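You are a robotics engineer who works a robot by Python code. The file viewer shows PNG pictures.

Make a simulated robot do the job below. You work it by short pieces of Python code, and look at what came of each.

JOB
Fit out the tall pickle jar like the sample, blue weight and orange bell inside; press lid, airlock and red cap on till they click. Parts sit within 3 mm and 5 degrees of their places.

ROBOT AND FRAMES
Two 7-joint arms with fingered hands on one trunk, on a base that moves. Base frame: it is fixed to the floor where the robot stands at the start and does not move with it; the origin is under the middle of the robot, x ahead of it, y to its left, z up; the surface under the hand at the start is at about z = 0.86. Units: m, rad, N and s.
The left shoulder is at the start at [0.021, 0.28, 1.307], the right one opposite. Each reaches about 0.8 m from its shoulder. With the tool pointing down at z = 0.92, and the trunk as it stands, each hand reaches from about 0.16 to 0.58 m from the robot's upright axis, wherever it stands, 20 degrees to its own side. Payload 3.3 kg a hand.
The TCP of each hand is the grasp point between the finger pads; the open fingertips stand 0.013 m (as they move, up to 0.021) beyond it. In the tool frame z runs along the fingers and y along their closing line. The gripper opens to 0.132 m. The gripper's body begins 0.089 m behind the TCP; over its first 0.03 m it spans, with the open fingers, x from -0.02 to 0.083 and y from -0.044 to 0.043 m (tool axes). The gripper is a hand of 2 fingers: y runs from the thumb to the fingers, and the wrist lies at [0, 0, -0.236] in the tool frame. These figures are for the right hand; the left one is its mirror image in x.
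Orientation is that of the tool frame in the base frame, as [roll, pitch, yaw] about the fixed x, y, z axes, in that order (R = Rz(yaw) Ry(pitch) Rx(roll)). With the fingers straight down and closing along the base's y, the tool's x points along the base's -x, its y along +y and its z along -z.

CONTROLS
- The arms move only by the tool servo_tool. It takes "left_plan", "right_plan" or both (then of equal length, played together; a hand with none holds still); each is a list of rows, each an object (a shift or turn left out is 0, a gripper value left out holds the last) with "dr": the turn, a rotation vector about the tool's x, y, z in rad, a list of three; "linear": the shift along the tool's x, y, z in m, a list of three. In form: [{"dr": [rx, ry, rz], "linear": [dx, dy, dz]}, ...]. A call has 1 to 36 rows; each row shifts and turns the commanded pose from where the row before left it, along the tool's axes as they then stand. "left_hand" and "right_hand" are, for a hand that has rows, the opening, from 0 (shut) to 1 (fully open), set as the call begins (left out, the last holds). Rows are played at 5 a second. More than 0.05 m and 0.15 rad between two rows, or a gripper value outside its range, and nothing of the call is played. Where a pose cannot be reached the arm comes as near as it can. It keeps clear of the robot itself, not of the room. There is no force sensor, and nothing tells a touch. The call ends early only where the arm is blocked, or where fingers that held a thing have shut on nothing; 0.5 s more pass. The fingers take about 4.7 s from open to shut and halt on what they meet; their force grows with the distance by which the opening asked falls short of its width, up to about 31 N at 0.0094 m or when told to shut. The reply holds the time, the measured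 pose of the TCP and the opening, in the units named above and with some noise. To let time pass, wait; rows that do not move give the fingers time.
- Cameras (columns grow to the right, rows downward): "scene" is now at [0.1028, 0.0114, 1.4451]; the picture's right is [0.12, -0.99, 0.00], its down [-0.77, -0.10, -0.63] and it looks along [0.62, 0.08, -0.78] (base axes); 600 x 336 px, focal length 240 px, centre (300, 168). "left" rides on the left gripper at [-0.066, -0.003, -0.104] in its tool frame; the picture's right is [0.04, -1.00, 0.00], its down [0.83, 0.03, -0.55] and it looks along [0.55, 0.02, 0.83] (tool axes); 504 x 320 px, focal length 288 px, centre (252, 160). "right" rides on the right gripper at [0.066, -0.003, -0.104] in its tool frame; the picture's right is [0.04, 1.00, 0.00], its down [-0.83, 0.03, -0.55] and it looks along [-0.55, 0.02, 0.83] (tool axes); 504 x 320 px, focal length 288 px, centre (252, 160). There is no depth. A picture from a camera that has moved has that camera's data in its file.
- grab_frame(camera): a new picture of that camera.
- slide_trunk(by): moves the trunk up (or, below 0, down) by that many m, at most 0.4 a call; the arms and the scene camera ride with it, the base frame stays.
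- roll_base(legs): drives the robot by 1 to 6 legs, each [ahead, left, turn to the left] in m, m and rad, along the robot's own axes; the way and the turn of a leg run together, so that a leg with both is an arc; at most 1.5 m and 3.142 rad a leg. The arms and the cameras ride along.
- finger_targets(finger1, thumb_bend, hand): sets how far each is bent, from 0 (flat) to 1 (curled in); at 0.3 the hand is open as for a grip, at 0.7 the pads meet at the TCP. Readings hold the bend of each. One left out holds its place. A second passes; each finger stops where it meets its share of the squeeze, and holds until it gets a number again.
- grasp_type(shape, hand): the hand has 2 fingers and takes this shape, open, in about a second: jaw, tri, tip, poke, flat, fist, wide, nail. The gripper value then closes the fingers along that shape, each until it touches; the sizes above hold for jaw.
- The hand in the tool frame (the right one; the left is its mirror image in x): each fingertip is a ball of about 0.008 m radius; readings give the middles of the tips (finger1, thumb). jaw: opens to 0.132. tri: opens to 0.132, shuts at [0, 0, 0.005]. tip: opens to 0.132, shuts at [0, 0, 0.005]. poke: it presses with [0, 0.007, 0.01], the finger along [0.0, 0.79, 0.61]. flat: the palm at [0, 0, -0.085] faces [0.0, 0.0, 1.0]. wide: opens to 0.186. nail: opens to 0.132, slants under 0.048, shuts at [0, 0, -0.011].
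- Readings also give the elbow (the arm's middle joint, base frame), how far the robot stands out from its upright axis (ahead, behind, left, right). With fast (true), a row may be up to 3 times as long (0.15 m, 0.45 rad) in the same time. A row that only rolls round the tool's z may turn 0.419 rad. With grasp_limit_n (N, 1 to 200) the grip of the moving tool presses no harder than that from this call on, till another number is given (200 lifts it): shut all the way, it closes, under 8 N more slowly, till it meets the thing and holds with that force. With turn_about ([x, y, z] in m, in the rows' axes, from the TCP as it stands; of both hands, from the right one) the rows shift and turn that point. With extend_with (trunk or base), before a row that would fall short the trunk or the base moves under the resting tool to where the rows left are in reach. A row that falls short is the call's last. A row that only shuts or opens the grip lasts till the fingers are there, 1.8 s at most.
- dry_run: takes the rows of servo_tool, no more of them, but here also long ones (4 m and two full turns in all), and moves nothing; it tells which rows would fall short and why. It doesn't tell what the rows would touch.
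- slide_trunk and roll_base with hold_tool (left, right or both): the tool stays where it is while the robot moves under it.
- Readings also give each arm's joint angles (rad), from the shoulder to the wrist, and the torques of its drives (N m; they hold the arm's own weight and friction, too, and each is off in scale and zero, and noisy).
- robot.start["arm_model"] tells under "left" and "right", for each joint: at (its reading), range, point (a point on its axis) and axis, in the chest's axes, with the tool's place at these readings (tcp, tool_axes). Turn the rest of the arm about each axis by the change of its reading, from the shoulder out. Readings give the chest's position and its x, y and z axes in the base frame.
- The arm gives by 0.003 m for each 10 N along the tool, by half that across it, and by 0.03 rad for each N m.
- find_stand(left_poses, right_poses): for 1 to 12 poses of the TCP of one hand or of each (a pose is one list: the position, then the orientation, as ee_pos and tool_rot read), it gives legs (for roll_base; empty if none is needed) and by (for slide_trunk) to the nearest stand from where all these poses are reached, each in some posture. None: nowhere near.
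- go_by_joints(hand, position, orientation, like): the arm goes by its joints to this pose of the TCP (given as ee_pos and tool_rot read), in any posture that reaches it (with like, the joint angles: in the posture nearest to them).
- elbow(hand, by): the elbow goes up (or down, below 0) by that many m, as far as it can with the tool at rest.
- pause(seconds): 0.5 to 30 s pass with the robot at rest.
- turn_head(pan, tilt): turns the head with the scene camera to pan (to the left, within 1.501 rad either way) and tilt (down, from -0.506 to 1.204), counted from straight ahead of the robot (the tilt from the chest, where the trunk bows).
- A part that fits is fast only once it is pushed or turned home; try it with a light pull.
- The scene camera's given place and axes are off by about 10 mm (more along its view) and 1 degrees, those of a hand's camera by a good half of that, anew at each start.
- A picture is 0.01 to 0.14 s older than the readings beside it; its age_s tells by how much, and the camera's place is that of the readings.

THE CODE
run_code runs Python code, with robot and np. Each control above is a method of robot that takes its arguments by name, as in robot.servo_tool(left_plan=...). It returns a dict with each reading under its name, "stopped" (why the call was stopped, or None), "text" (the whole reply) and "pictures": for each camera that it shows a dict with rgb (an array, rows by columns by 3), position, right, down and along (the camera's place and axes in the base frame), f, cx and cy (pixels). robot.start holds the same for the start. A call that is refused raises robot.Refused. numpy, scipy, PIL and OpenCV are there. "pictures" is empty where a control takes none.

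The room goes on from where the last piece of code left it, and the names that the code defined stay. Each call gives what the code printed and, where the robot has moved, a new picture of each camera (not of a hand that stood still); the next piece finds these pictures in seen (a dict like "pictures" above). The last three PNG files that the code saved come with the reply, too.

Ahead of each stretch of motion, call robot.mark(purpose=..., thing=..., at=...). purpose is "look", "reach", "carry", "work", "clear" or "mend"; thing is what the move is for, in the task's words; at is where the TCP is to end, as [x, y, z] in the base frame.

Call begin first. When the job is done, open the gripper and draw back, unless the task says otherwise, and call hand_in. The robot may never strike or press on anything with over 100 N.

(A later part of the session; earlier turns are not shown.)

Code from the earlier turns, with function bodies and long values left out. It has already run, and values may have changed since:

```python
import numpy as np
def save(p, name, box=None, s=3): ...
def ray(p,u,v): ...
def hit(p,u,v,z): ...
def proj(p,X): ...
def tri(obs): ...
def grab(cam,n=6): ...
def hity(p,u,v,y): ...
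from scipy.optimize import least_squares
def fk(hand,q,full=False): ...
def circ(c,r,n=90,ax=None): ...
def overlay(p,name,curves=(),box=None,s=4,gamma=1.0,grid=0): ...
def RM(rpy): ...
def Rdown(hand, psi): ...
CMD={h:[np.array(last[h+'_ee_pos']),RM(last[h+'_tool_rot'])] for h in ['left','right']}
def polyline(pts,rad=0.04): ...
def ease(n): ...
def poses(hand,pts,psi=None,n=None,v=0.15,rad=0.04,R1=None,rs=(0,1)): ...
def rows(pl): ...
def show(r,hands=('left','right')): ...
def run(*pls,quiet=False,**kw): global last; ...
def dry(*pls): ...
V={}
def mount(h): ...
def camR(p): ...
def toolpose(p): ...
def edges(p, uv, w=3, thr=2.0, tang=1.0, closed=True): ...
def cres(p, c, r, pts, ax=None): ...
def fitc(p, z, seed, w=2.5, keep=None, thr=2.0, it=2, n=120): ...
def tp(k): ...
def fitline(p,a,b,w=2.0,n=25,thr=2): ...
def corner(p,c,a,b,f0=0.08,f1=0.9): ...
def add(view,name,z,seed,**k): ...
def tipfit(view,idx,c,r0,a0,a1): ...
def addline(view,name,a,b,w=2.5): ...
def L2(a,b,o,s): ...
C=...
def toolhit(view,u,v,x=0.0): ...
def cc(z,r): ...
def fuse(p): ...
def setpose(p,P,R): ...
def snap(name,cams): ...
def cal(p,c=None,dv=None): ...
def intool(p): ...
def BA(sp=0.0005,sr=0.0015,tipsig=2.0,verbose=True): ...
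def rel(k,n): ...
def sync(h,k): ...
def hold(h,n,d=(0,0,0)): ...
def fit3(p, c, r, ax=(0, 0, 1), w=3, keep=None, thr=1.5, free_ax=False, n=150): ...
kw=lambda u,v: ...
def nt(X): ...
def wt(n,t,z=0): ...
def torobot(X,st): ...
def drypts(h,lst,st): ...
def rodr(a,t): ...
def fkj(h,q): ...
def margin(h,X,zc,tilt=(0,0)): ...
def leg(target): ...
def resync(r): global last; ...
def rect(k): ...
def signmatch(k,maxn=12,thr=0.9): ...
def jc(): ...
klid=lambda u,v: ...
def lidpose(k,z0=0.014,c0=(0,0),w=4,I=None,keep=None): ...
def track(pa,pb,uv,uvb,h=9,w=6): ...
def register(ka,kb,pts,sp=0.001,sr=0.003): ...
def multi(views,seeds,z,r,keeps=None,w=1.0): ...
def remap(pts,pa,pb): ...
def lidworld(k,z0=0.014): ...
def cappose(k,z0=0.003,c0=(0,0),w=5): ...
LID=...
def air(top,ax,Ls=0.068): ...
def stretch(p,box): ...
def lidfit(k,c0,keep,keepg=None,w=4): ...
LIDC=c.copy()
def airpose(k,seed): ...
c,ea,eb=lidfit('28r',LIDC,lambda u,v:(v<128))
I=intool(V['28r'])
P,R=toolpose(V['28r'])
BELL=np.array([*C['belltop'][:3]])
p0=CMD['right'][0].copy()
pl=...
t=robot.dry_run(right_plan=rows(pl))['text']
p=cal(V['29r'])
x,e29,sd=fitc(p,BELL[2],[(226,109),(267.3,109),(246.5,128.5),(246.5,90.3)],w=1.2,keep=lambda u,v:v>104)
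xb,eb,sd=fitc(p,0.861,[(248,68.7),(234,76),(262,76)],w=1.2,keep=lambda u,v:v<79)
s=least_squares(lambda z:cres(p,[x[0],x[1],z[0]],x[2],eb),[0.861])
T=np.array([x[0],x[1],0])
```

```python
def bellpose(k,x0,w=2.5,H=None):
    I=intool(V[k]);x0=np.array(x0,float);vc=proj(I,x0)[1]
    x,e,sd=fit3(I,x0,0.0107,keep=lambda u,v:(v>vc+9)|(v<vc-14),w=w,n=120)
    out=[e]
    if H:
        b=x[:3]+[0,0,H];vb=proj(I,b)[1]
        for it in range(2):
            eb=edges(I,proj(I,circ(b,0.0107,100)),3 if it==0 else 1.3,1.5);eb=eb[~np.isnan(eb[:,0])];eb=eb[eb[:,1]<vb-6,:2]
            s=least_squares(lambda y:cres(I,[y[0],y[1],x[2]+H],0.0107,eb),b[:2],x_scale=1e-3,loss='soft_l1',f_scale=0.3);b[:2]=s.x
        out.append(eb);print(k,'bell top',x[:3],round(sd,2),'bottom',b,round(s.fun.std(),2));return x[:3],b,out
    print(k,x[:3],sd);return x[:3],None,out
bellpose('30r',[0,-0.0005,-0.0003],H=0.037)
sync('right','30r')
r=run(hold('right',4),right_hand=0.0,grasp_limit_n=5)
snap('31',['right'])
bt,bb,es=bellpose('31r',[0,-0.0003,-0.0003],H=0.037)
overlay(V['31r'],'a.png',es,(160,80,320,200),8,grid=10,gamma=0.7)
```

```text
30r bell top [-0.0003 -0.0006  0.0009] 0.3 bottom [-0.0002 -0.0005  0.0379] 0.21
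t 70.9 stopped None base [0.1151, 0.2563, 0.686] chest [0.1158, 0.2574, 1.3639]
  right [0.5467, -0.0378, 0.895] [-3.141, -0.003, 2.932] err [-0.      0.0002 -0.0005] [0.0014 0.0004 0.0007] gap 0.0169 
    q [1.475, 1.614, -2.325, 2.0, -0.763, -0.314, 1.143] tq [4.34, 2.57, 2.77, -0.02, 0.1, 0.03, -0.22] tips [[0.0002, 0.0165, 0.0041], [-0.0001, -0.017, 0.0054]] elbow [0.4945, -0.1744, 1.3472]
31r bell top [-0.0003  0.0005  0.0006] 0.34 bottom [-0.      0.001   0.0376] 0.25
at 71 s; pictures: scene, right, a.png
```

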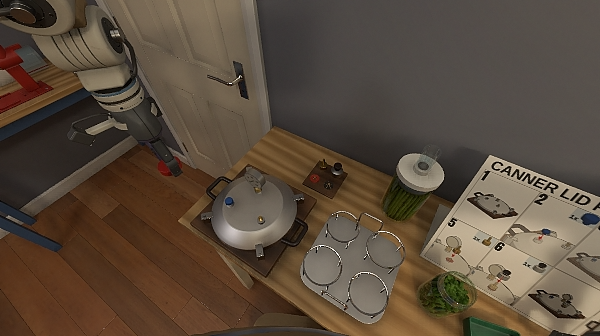

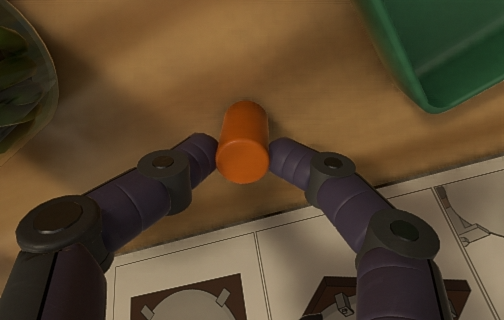

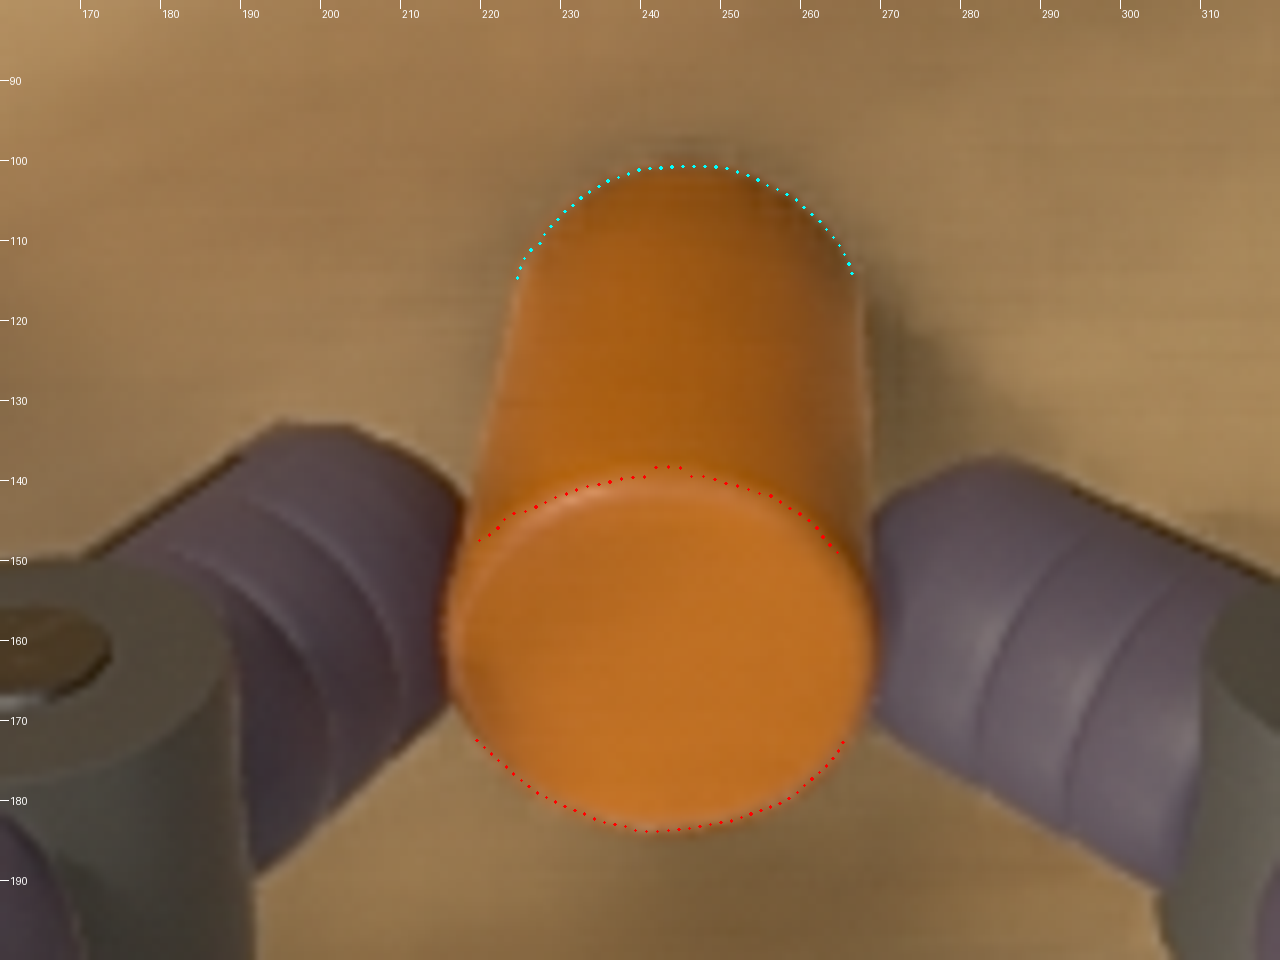

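```python
AIR=np.array([0.6318,0.3799,1.1207])
Rr=Rdown('right',2.93);T=np.array([AIR[0],AIR[1],0])-Rr@np.array([0,0.0008,0]);p0=CMD['right'][0].copy()
pl=poses('right',[p0+[0,0,0.07],wt(0.575,-0.06,1.025),wt(0.61,0.13,1.16),T+[0,0,1.187],T+[0,0,1.167]],psi=2.93,v=0.18,rad=0.035)
t=robot.dry_run(right_plan=rows(pl))['text'];print(t);print([nt(p[0]).round(3) for p in pl['poses'][-6:]])
if t.startswith('every row'):
    robot.mark(purpose='carry',thing='orange bell into the airlock',at=[0.632,0.379,1.136])
    r=run(pl)
    snap('32',['right','scene'])
    bt,bb,es=bellpose('32r',bt,H=0.037)
    c,ea,eb=lidfit('32r',LIDC,lambda u,v:(v<112))
    P,R=toolpose(V['32r']);at=R.T@(c+[-0.0005,0,0.0693]-P);print('airlock top in tool',at)
    overlay(intool(V['32r']),'a.png',es+[ea,circ(at,0.0178,40)],(150,0,340,200),6,grid=10,gamma=0.7)
    overlay(V['32s'],'b.png',[],(380,100,480,200),10,grid=10,gamma=0.8)
```

```text
every row is in reach
right fingertips at the last pose, as now bent (base frame): [[0.633, 0.395, 1.163], [0.626, 0.362, 1.163]]
[array([0.619, 0.134, 1.16 ]), array([0.643, 0.157, 1.169]), array([0.669, 0.178, 1.176]), array([0.695, 0.2  , 1.183]), array([0.706, 0.21 , 1.174]), array([0.706, 0.21 , 1.167])]
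t 75.7 stopped None base [0.1151, 0.2563, 0.686] chest [0.1168, 0.2594, 1.3648]
  right [0.6298, 0.3777, 1.1672] [3.139, 0.005, 2.932] err [-0.0018 -0.0014  0.0002] [ 0.0015 -0.0054  0.002 ] gap 0.0168 
    q [2.094, 0.232, -2.21, 1.243, -1.255, 0.63, 1.843] tq [19.05, 1.66, 3.42, -4.44, 0.13, 0.07, -0.2] tips [[0.0002, 0.0165, 0.0041], [-0.0001, -0.017, 0.0054]] elbow [0.533, 0.18, 1.4945]
32r bell top [-0.0004  0.0004  0.0006] 0.38 bottom [-0.0001  0.0009  0.0376] 0.23
32r lid world [0.6322 0.3792 1.0516] 0.19 grommet [0.6315 0.3794 1.0696] 0.09 | in tool: grommet from lid [-0.0014  0.0018  0.1002]
airlock top in tool [-0.0011  0.0018  0.0465]
at 76 s; pictures: scene, right, a.png, b.png
```

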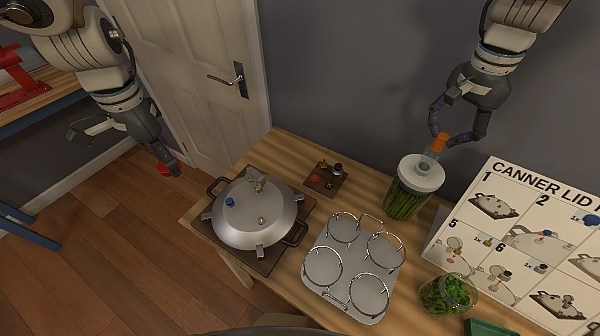

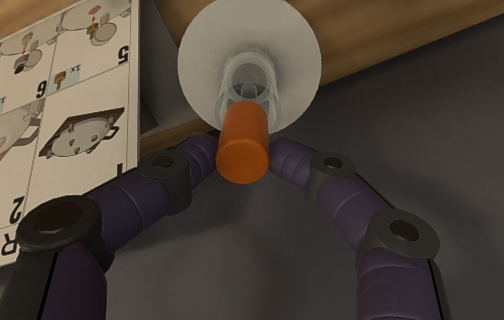

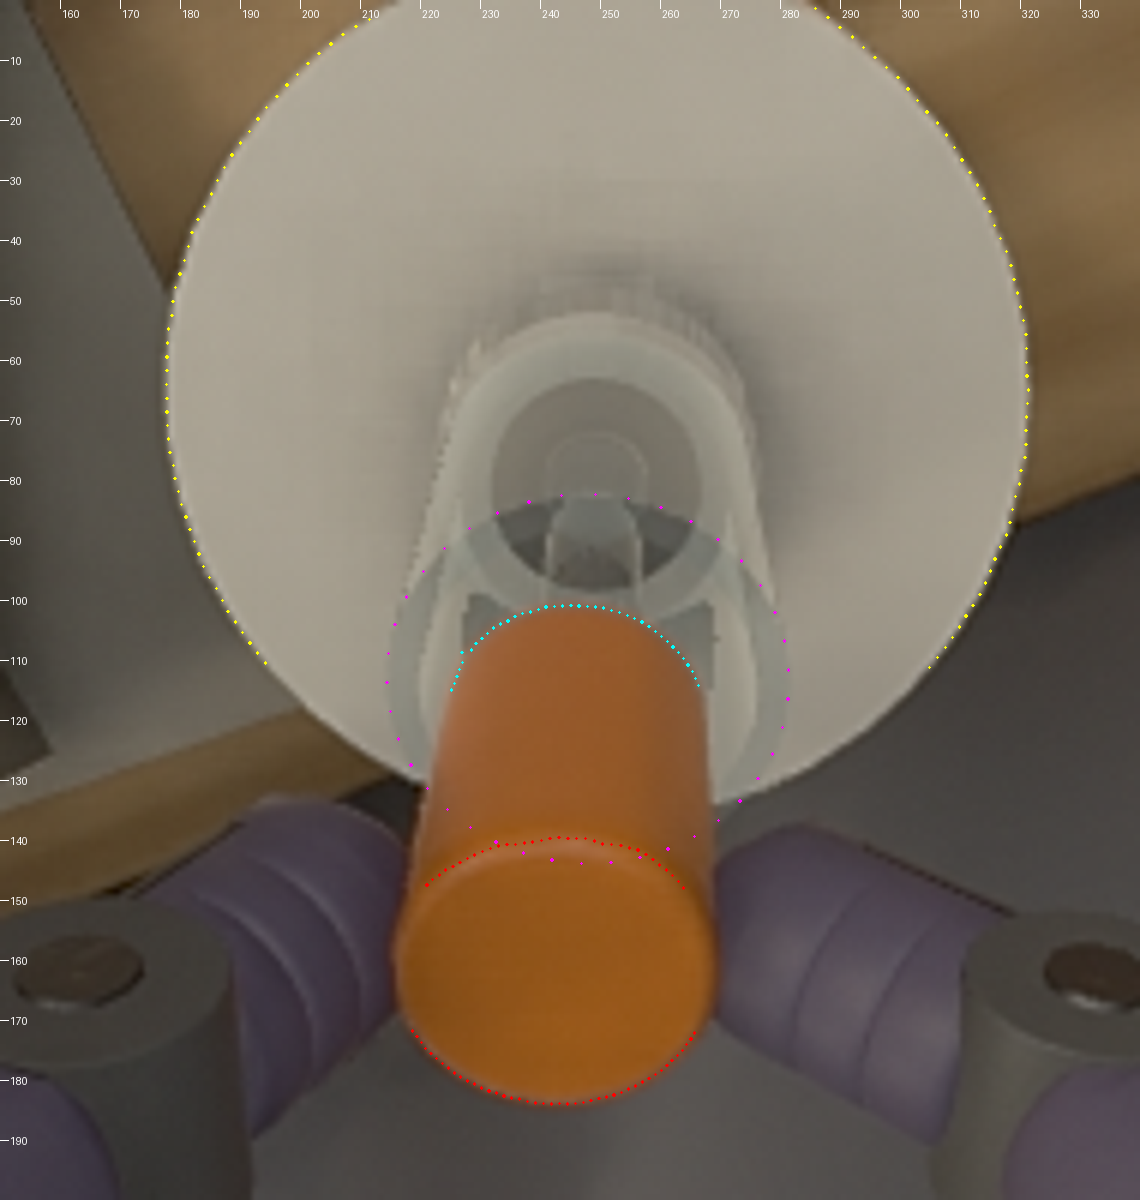

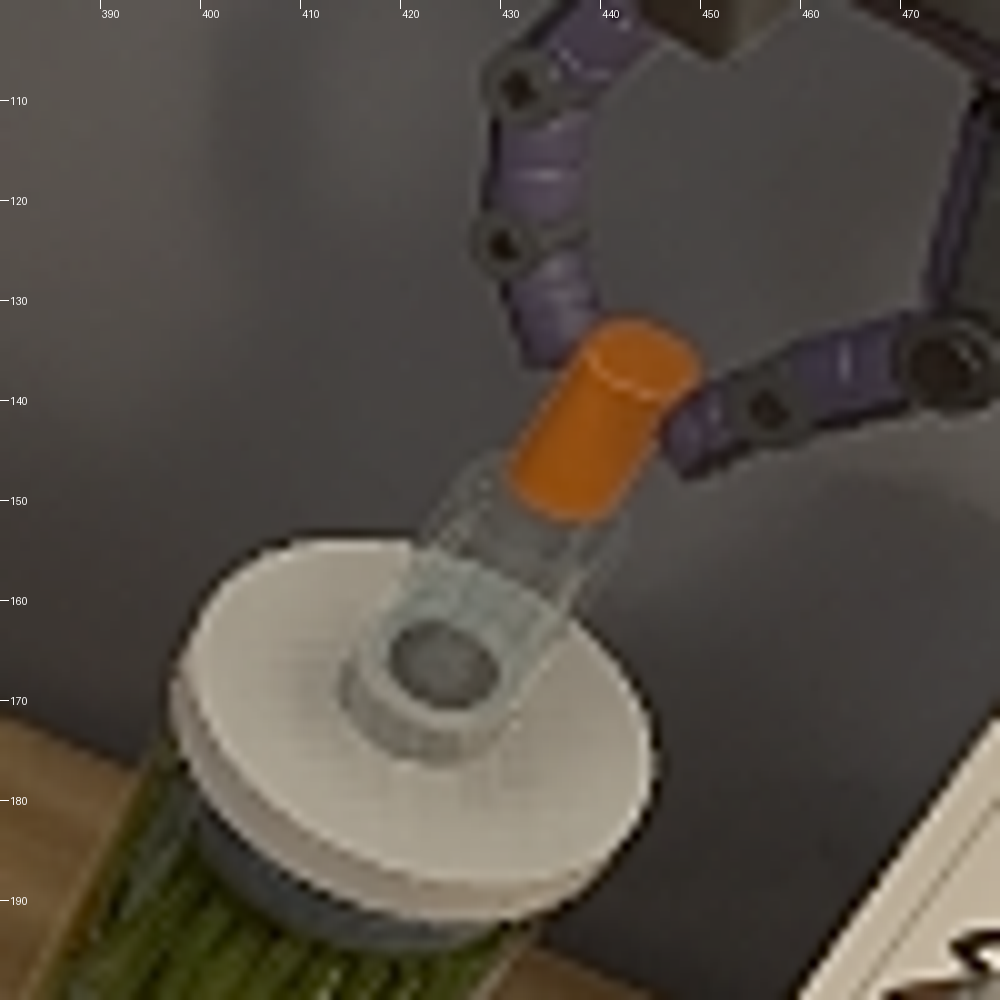

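```python
sync('right','32r');P,R=CMD['right']
top=P+R@at;T=np.array([top[0],top[1],0])-R@np.array([-0.0003,0.0006,0])
r=run(poses('right',[T+[0,0,1.162],T+[0,0,top[2]+0.0148]],n=7,rad=0.002))
snap('33',['right','scene'])
bt,bb,es=bellpose('33r',bt,H=0.037)
c,ea,eb=lidfit('33r',LIDC,lambda u,v:(v<122))
P,R=toolpose(V['33r']);at=R.T@(c+[-0.0005,0,0.0693]-P);print('airlock top in tool',at)
overlay(intool(V['33r']),'a.png',es+[ea,circ(at,0.0178,40)],(150,0,340,200),6,grid=10,gamma=0.7)
```

```text
t 77.4 stopped None base [0.1151, 0.2563, 0.686] chest [0.1168, 0.2594, 1.3648]
  right [0.6315, 0.3795, 1.1356] [3.139, 0.005, 2.93] err [ 0.0002  0.0008 -0.0001] [ 0.0001 -0.001  -0.0018] gap 0.0168 
    q [2.025, 0.246, -2.199, 1.253, -1.216, 0.564, 1.866] tq [18.67, 0.89, 3.39, -3.92, 0.17, -0.05, -0.17] tips [[0.0002, 0.0165, 0.0041], [-0.0001, -0.017, 0.0054]] elbow [0.543, 0.1807, 1.478]
33r bell top [-0.0004  0.0004  0.0006] 0.34 bottom [-0.      0.001   0.0376] 0.32
33r lid world [0.632  0.3796 1.0513] 0.23 grommet [0.6314 0.3797 1.0687] 0.31 | in tool: grommet from lid [-0.0005  0.0003  0.0692]
airlock top in tool [-0.0002  0.0004  0.0155]
at 77 s; pictures: scene, right, a.png
```

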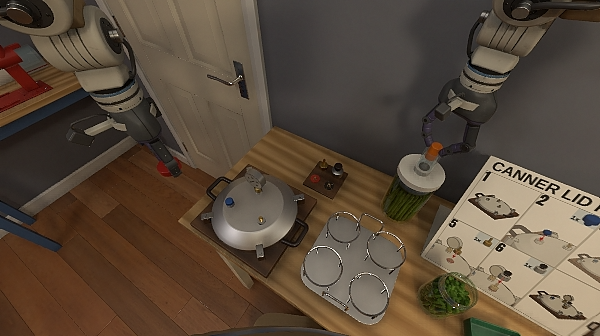

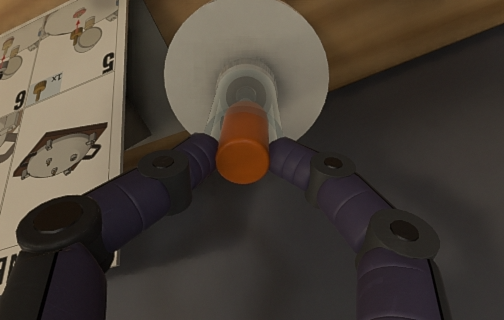

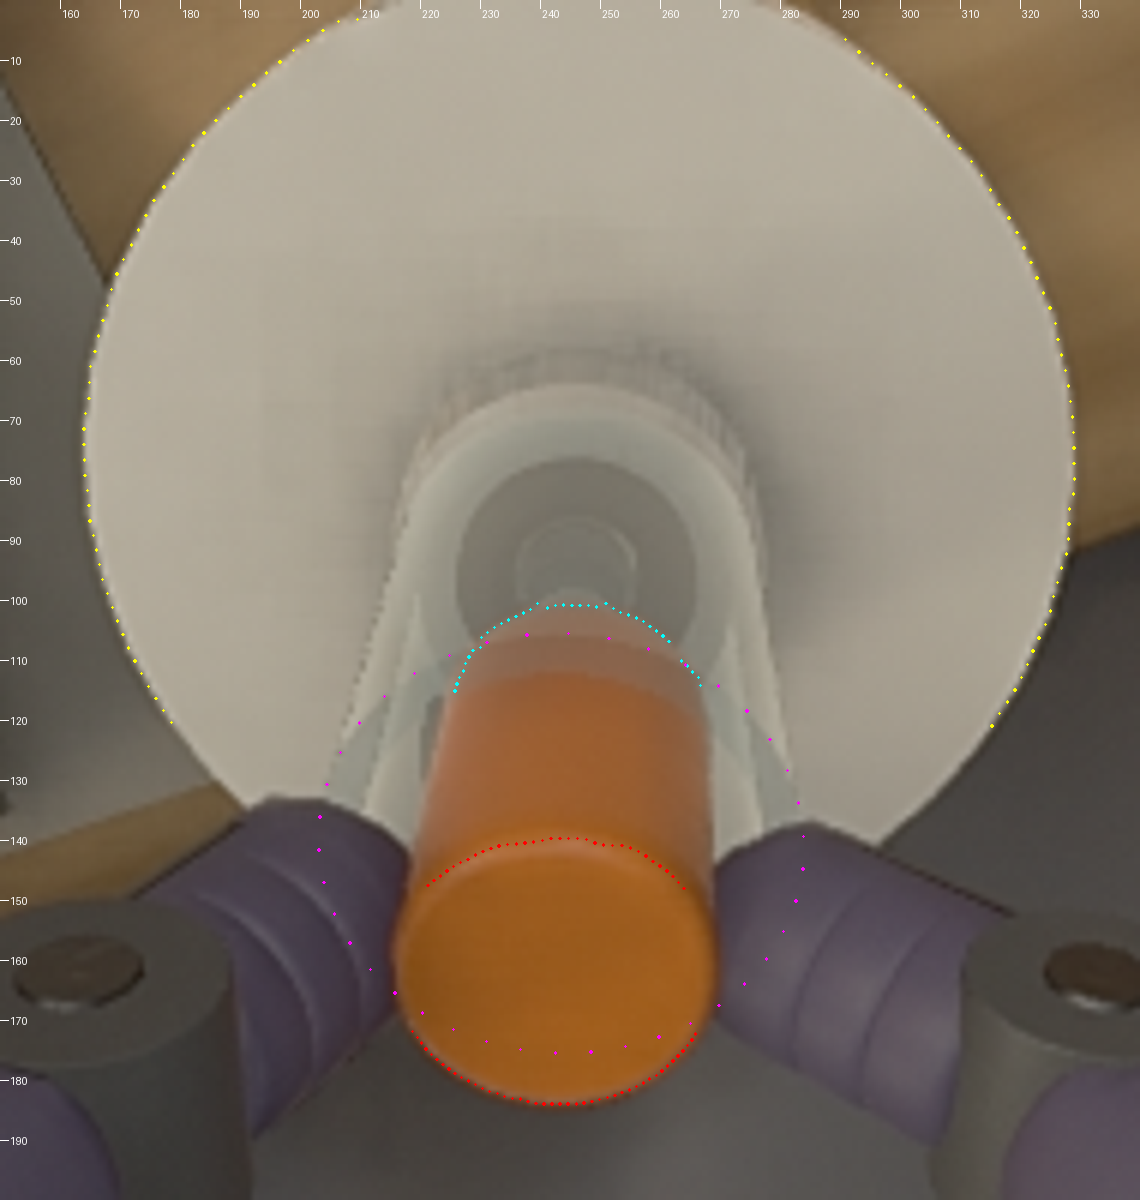

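```python
robot.mark(purpose='clear',thing='orange bell',at=[0.632,0.379,1.136])
r=run(hold('right',2),right_hand=0.26)
snap('34',['right','scene'])
c,ea,eb=lidfit('34r',LIDC,lambda u,v:(v<122))
P,R=toolpose(V['34r']);at=R.T@(c+[-0.0005,0,0.0693]-P);print('airlock top in tool',at)
overlay(intool(V['34r']),'a.png',[circ(at,0.0178,40),circ(at+[0,0,0.007],0.0107,30),circ(at+[0,0,0.044],0.0107,30)],(180,60,310,190),9,grid=10,gamma=0.7)
overlay(V['34s'],'b.png',[],(390,120,470,200),12,grid=10,gamma=0.8)
```

```text
t 78.6 stopped None base [0.1151, 0.2563, 0.686] chest [0.1167, 0.2595, 1.3648]
  right [0.6313, 0.3796, 1.1357] [3.139, 0.005, 2.93] err [0.     0.0009 0.    ] [ 0.0001 -0.001  -0.0018] gap 0.0341 
    q [2.025, 0.246, -2.199, 1.253, -1.216, 0.564, 1.866] tq [18.67, 1.03, 3.35, -4.31, 0.17, -0.01, -0.2] tips [[0.0001, 0.0255, 0.0052], [-0.0003, -0.0268, 0.0056]] elbow [0.543, 0.1807, 1.478]
34r lid world [0.632  0.3796 1.0512] 0.26 grommet [0.6321 0.3798 1.0646] 0.54 | in tool: grommet from lid [-0.0007  0.0003  0.0694]
airlock top in tool [-0.0004  0.0003  0.0157]
at 79 s; pictures: scene, right, a.png, b.png
```

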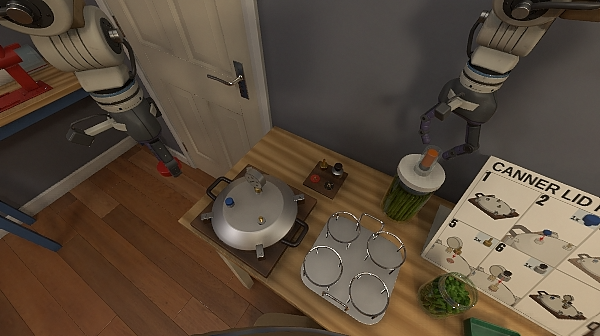

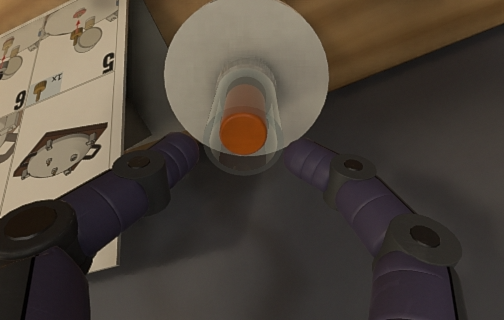

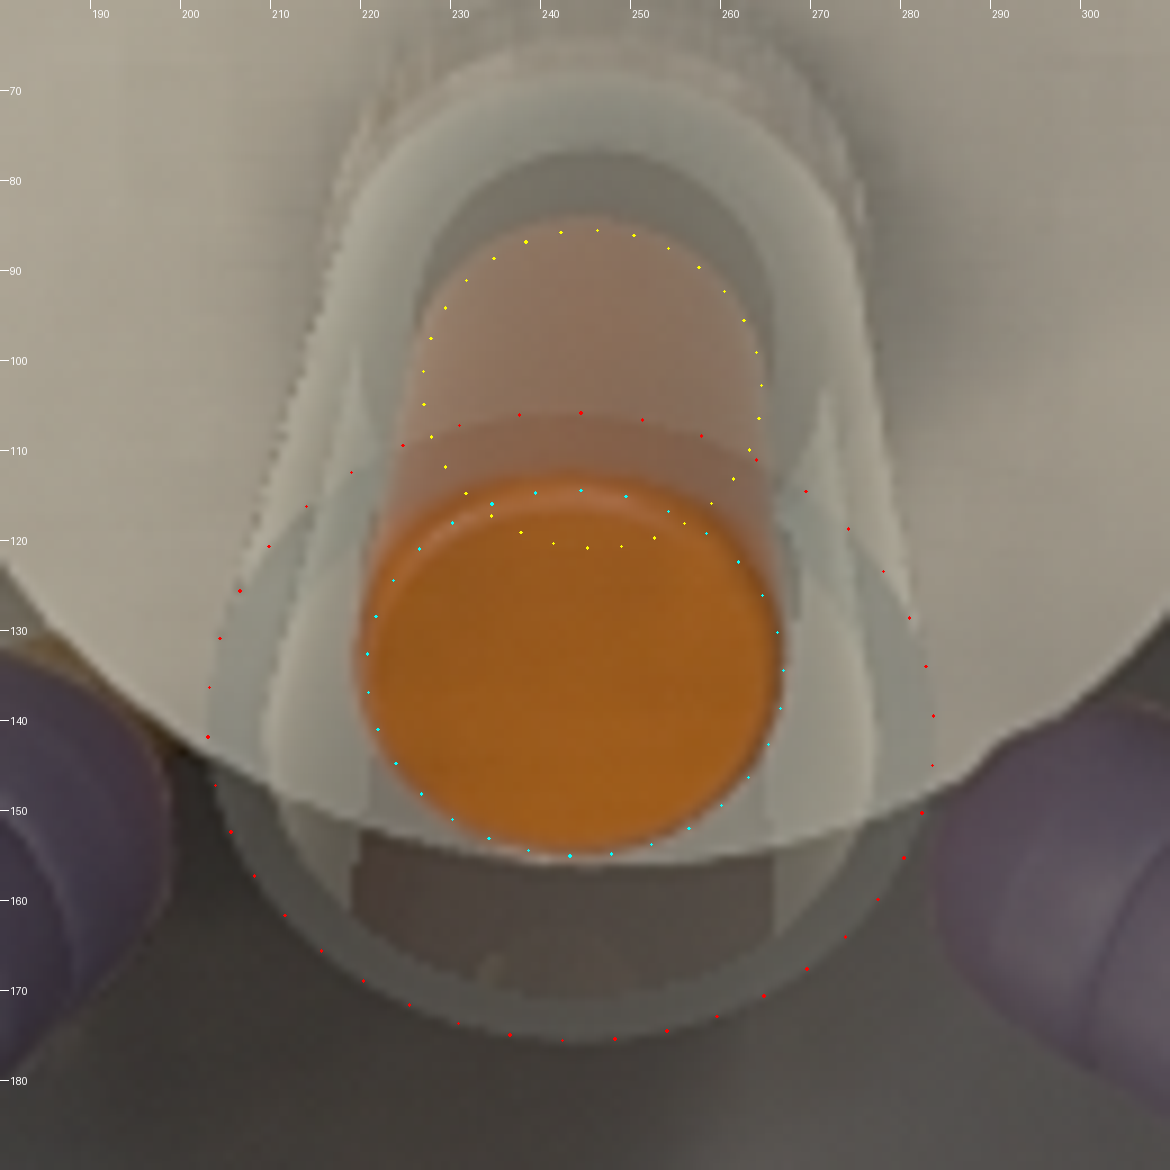

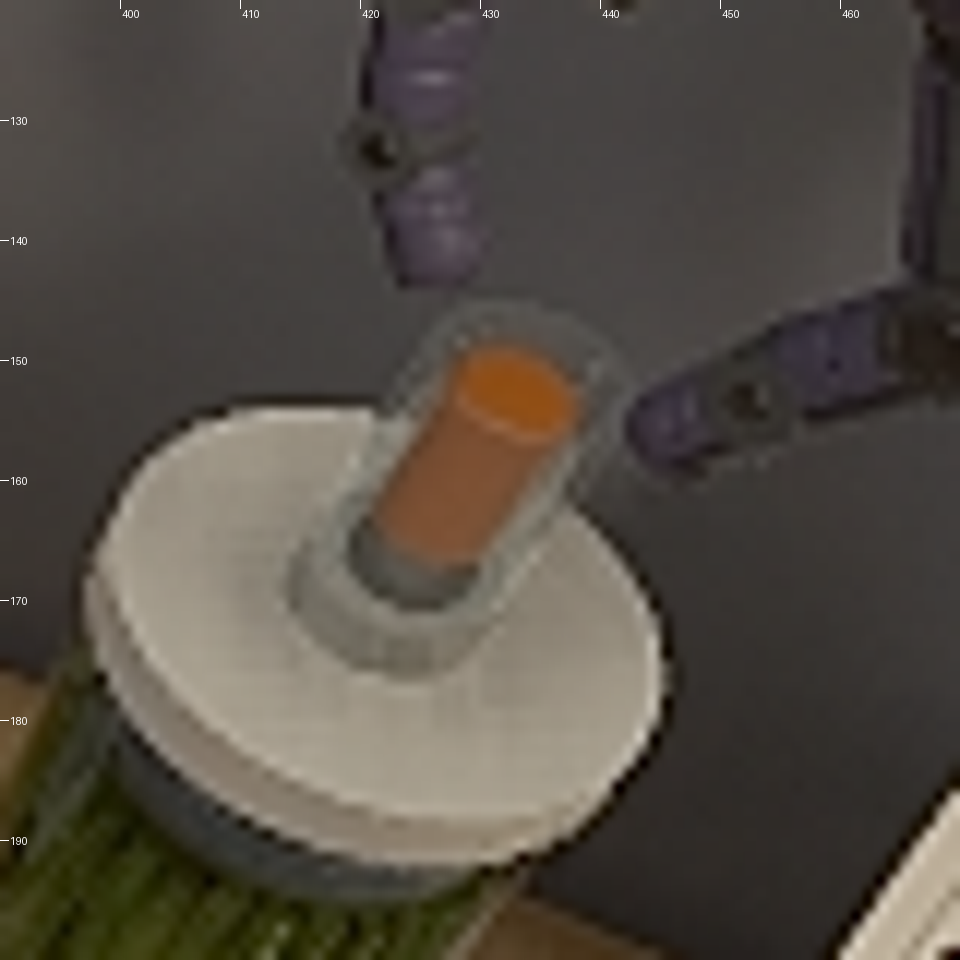

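```python
robot.mark(purpose='clear',thing='orange bell',at=[0.545,0.295,1.15])
p0=CMD['right'][0].copy()
pl=poses('right',[p0+[0,0,0.018],[0.545,0.295,1.15]],psi=2.93,n=7,rad=0.02)
r=run(pl,right_hand=0.6)
snap('35',['scene'])
if not r['stopped']:
    robot.mark(purpose='carry',thing='red cap onto the airlock',at=[0.632,0.380,1.124])
    r=robot.roll_base(legs=[leg(np.array([0.1234,0.1913,-0.193]))]);resync(r)
    snap('36',['left','scene'])
    xc,e=cappose('36l',0.0005,(-0.0005,0.0014),w=4)
    overlay(cal(V['36l']),'a.png',[e,circ(LID,0.0522,50),circ(LID+[0,0,0.0693],0.0178,30)],(130,40,430,280),4.5,grid=10,gamma=0.7)
    overlay(V['36s'],'b.png',[],(150,100,260,220),9,grid=10,gamma=0.8)
```

```text
t 80.5 stopped None base [0.1151, 0.2563, 0.686] chest [0.1165, 0.2591, 1.3664]
  right [0.5455, 0.2949, 1.1497] [-3.141, 0.004, 2.929] err [ 0.0005 -0.0001 -0.0003] [-0.0014 -0.0038 -0.001 ] gap 0.0785 
    q [2.175, 0.55, -2.051, 1.997, -1.232, 0.396, 2.286] tq [14.32, -0.94, 3.77, -3.66, 0.06, 0.08, -0.27] tips [[0.0002, 0.0466, 0.0045], [0.0, -0.048, 0.0059]] elbow [0.5602, 0.0889, 1.5029]
t 83.3 stopped None base [0.1197, 0.1909, -0.201] chest [0.1256, 0.1894, 1.3664]
  left [0.542, 0.4209, 1.1401] [-3.141, -0.007, -0.845] err [0. 0. 0.] [0. 0. 0.] gap 0.0397 
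    q [2.187, 0.733, -2.138, 1.967, -1.272, 0.353, 0.518] tq [10.93, -2.54, 5.49, -1.68, 0.04, 0.01, 0.16] tips [[-0.0006, 0.0284, 0.0039], [-0.0006, -0.0259, 0.0044]] elbow [0.4258, 0.595, 1.489]
  right [0.4251, -0.1188, 1.1495] [-3.139, 0.002, 2.045] err [0. 0. 0.] [0. 0. 0.] gap 0.0785 
    q [2.175, 0.548, -2.051, 1.991, -1.232, 0.398, 2.283] tq [15.05, -1.07, 3.95, -3.36, 0.14, 0.04, -0.21] tips [[0.0002, 0.0466, 0.0045], [0.0, -0.048, 0.0059]] elbow [0.2767, -0.2583, 1.5041]
36l cap in tool [-0.0006  0.0015  0.0005 -0.      0.    ] 0.36
at 83 s; pictures: scene, right, left, a.png, b.png
```

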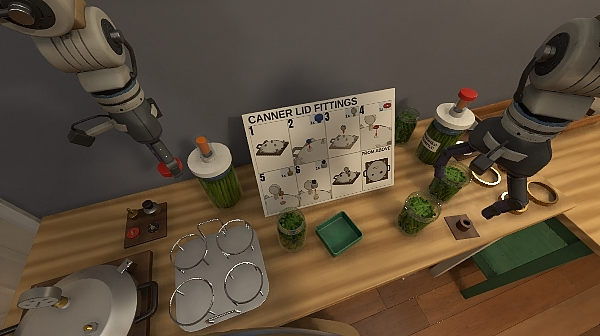

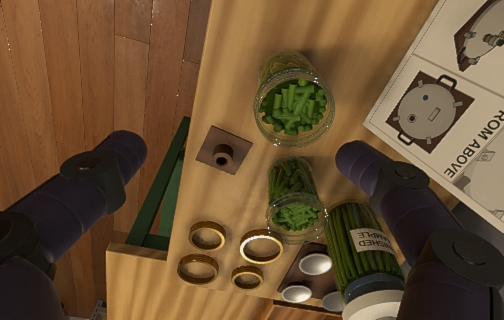

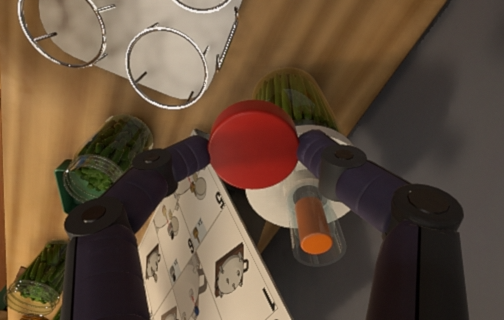

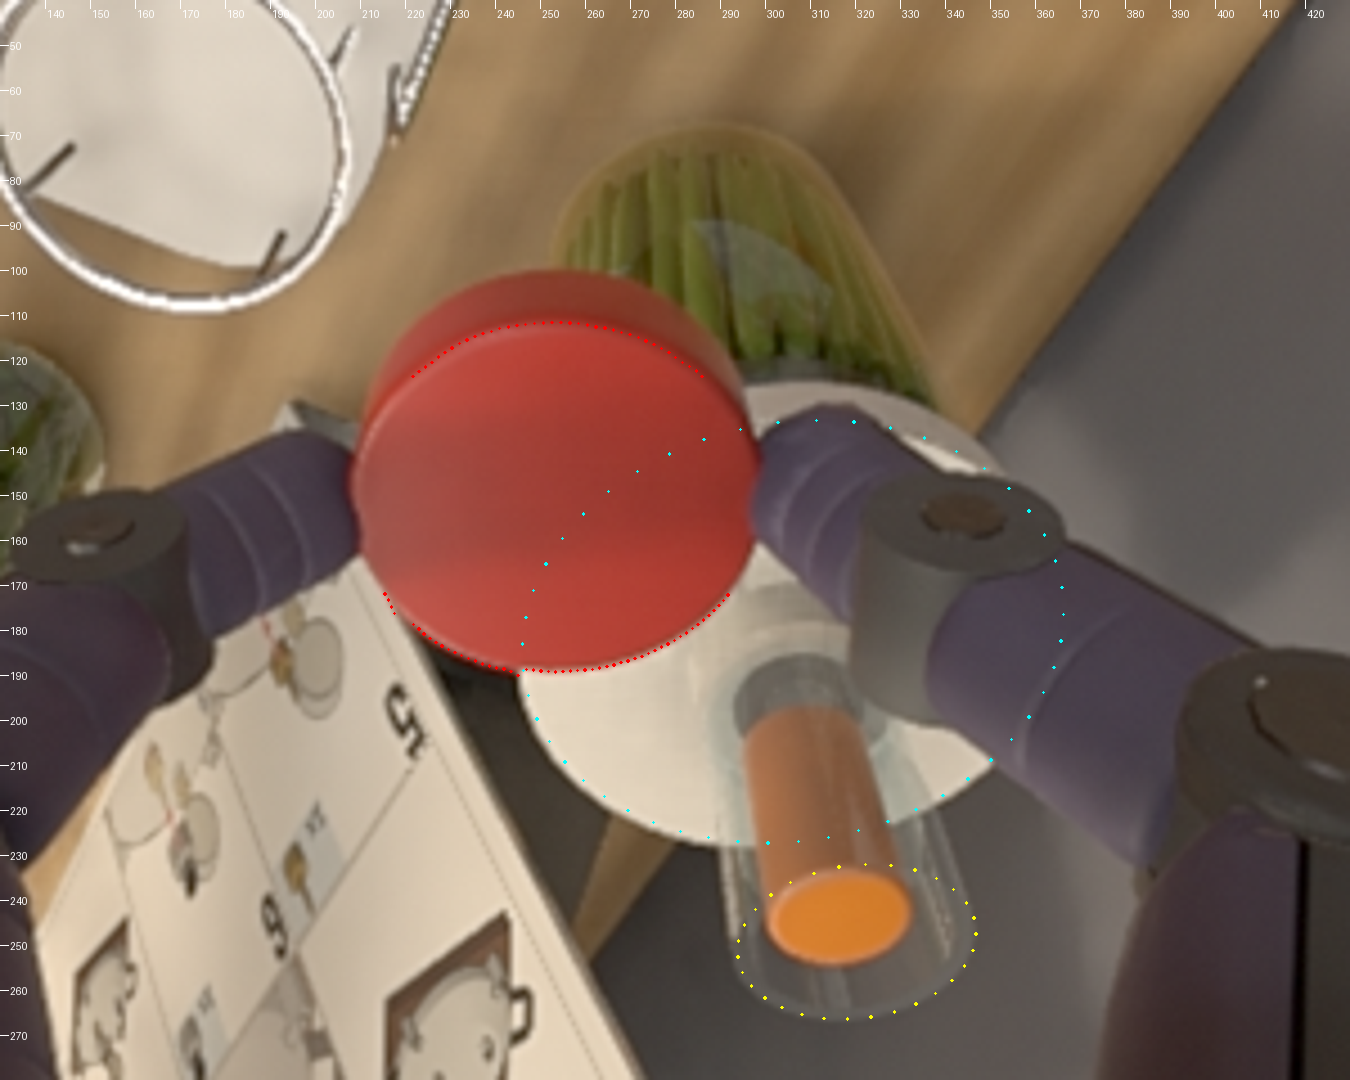

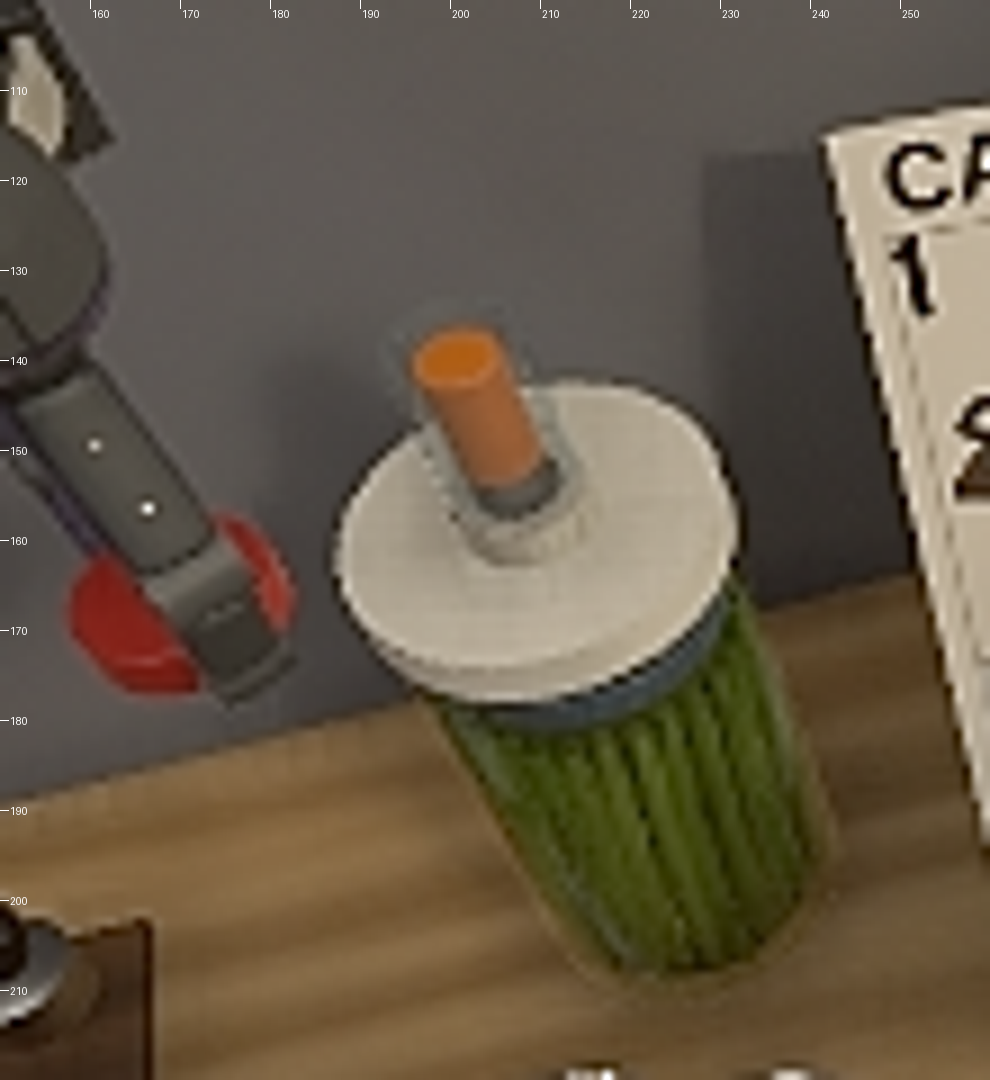

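```python
sync('left','36l')
Rl=Rdown('left',2.3);T=np.array([0.6322,0.3792,0])-Rl@np.array([xc[0],xc[1],0])
pl=poses('left',[T+[-0.012,0.005,1.152],T+[0,0,1.1405]],psi=2.3,n=7,rad=0.015)
dry(pl);r=run(pl)
def capstate(k,z0=0.0005,w=3):
    xc,e=cappose(k,z0,(-0.0005,0.0014),w=w)
    c,ea,sa=fit3(cal(V[k]),LID,0.0522,keep=lambda u,v:(v<122),w=4,n=200);c=c[:3]
    P,R=toolpose(V[k]);at=R.T@(c+[0,0,0.0693]-P)
    print('   lid world',c,round(sa,2),'airlock top in tool',at,'cap top - lid',P+R@xc[:3]-c,'tool z',R[:,2])
    overlay(intool(V[k]),'a.png',[e,ea,circ(at,0.0178,40)],(160,0,350,200),6,grid=10,gamma=0.7)
    return xc,at
snap('37',['left','scene']);xc,at=capstate('37l')
overlay(V['37s'],'b.png',[],(165,100,245,190),11,grid=10,gamma=0.8)
```

```text
every row is in reach
left fingertips at the last pose, as now bent (base frame): [[0.612, 0.361, 1.136], [0.653, 0.397, 1.136]]
t 85.7 stopped None base [0.1198, 0.191, -0.201] chest [0.1263, 0.1894, 1.3657]
  left [0.6335, 0.3811, 1.14] [-3.141, -0.007, -0.843] err [-0.0002  0.0014 -0.0005] [-0.0048 -0.0051 -0.0014] gap 0.0397 
    q [2.058, 0.436, -2.185, 1.386, -1.257, 0.496, 0.253] tq [13.69, -1.14, 5.3, -2.23, 0.04, 0.0, 0.19] tips [[-0.0006, 0.0284, 0.0039], [-0.0006, -0.0259, 0.0044]] elbow [0.4655, 0.5095, 1.4812]
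37l cap in tool [-0.0008  0.0013  0.      0.      0.    ] 0.2
   lid world [0.6323 0.3795 1.0521] 0.23 airlock top in tool [0.0001 0.0019 0.0184] cap top - lid [-0.0002  0.0012  0.0876] tool z [ 0.0036 -0.0039 -1.    ]
at 86 s; pictures: scene, left, a.png, b.png
```

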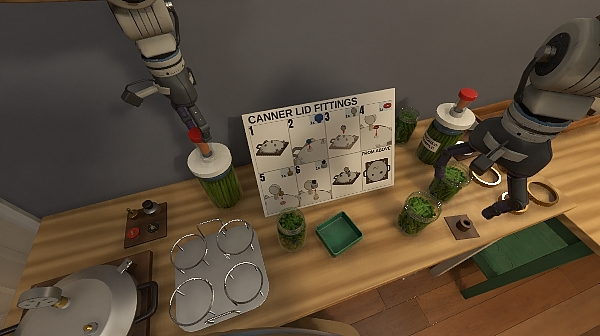

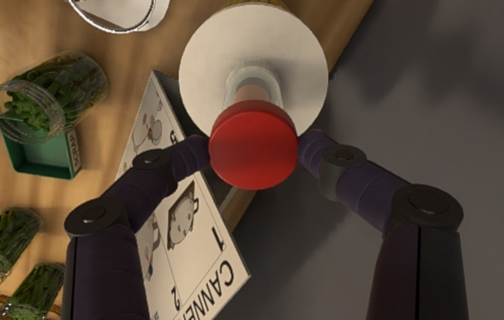

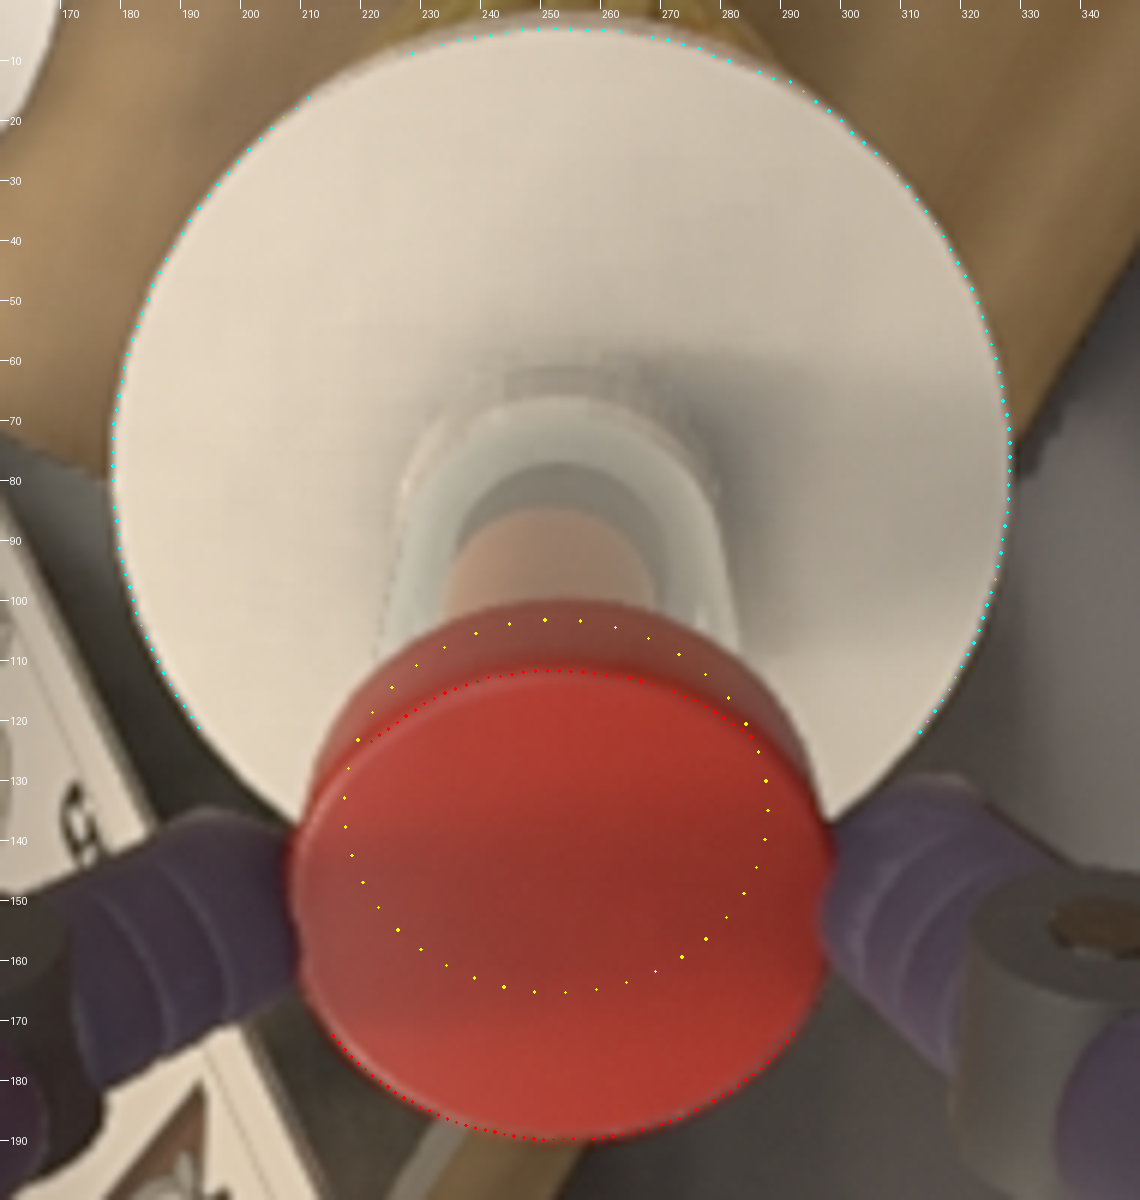

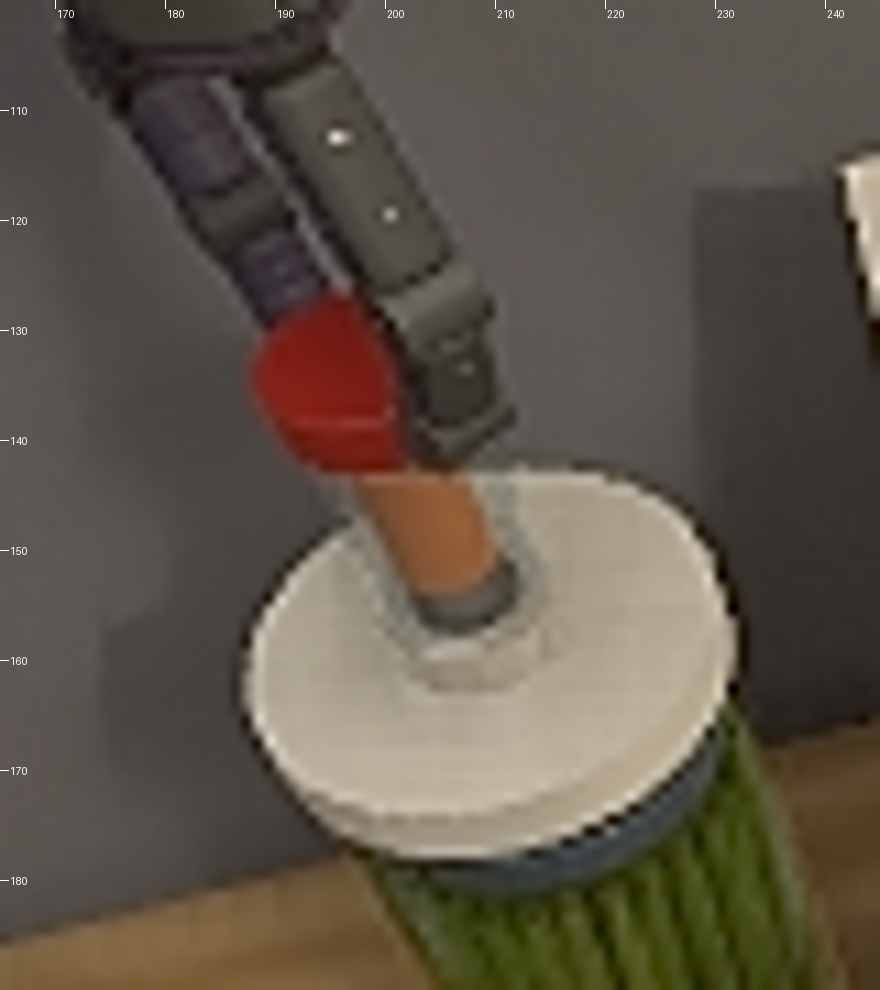

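```python
sync('left','37l');P,R=CMD['left'];z37=P[2]
T=P+R@np.array([0.0007,0.0005,0]);T[2]=0
r=run(poses('left',[T+[0,0,z37-0.003],T+[0,0,z37-0.0128]],n=6,rad=0.001))
snap('38',['left','scene']);xc,at=capstate('38l')
```

```text
t 87.2 stopped None base [0.1197, 0.191, -0.201] chest [0.1257, 0.1892, 1.3658]
  left [0.633, 0.3785, 1.1273] [-3.141, -0.007, -0.843] err [-0.0006 -0.0016  0.0003] [-0.0009 -0.0015 -0.0005] gap 0.0397 
    q [2.03, 0.436, -2.183, 1.384, -1.237, 0.475, 0.26] tq [12.82, -1.18, 5.34, -2.24, 0.45, -0.13, 0.18] tips [[-0.0006, 0.0284, 0.0039], [-0.0006, -0.0259, 0.0044]] elbow [0.4672, 0.5099, 1.4741]
38l cap in tool [-0.0006  0.0013  0.001  -0.      0.    ] 0.24
   lid world [0.6316 0.3781 1.0517] 0.22 airlock top in tool [-0.0004  0.0014  0.0064] cap top - lid [-0.0001  0.0003  0.0747] tool z [ 0.0037 -0.0036 -1.    ]
at 87 s; pictures: scene, left, a.png
```

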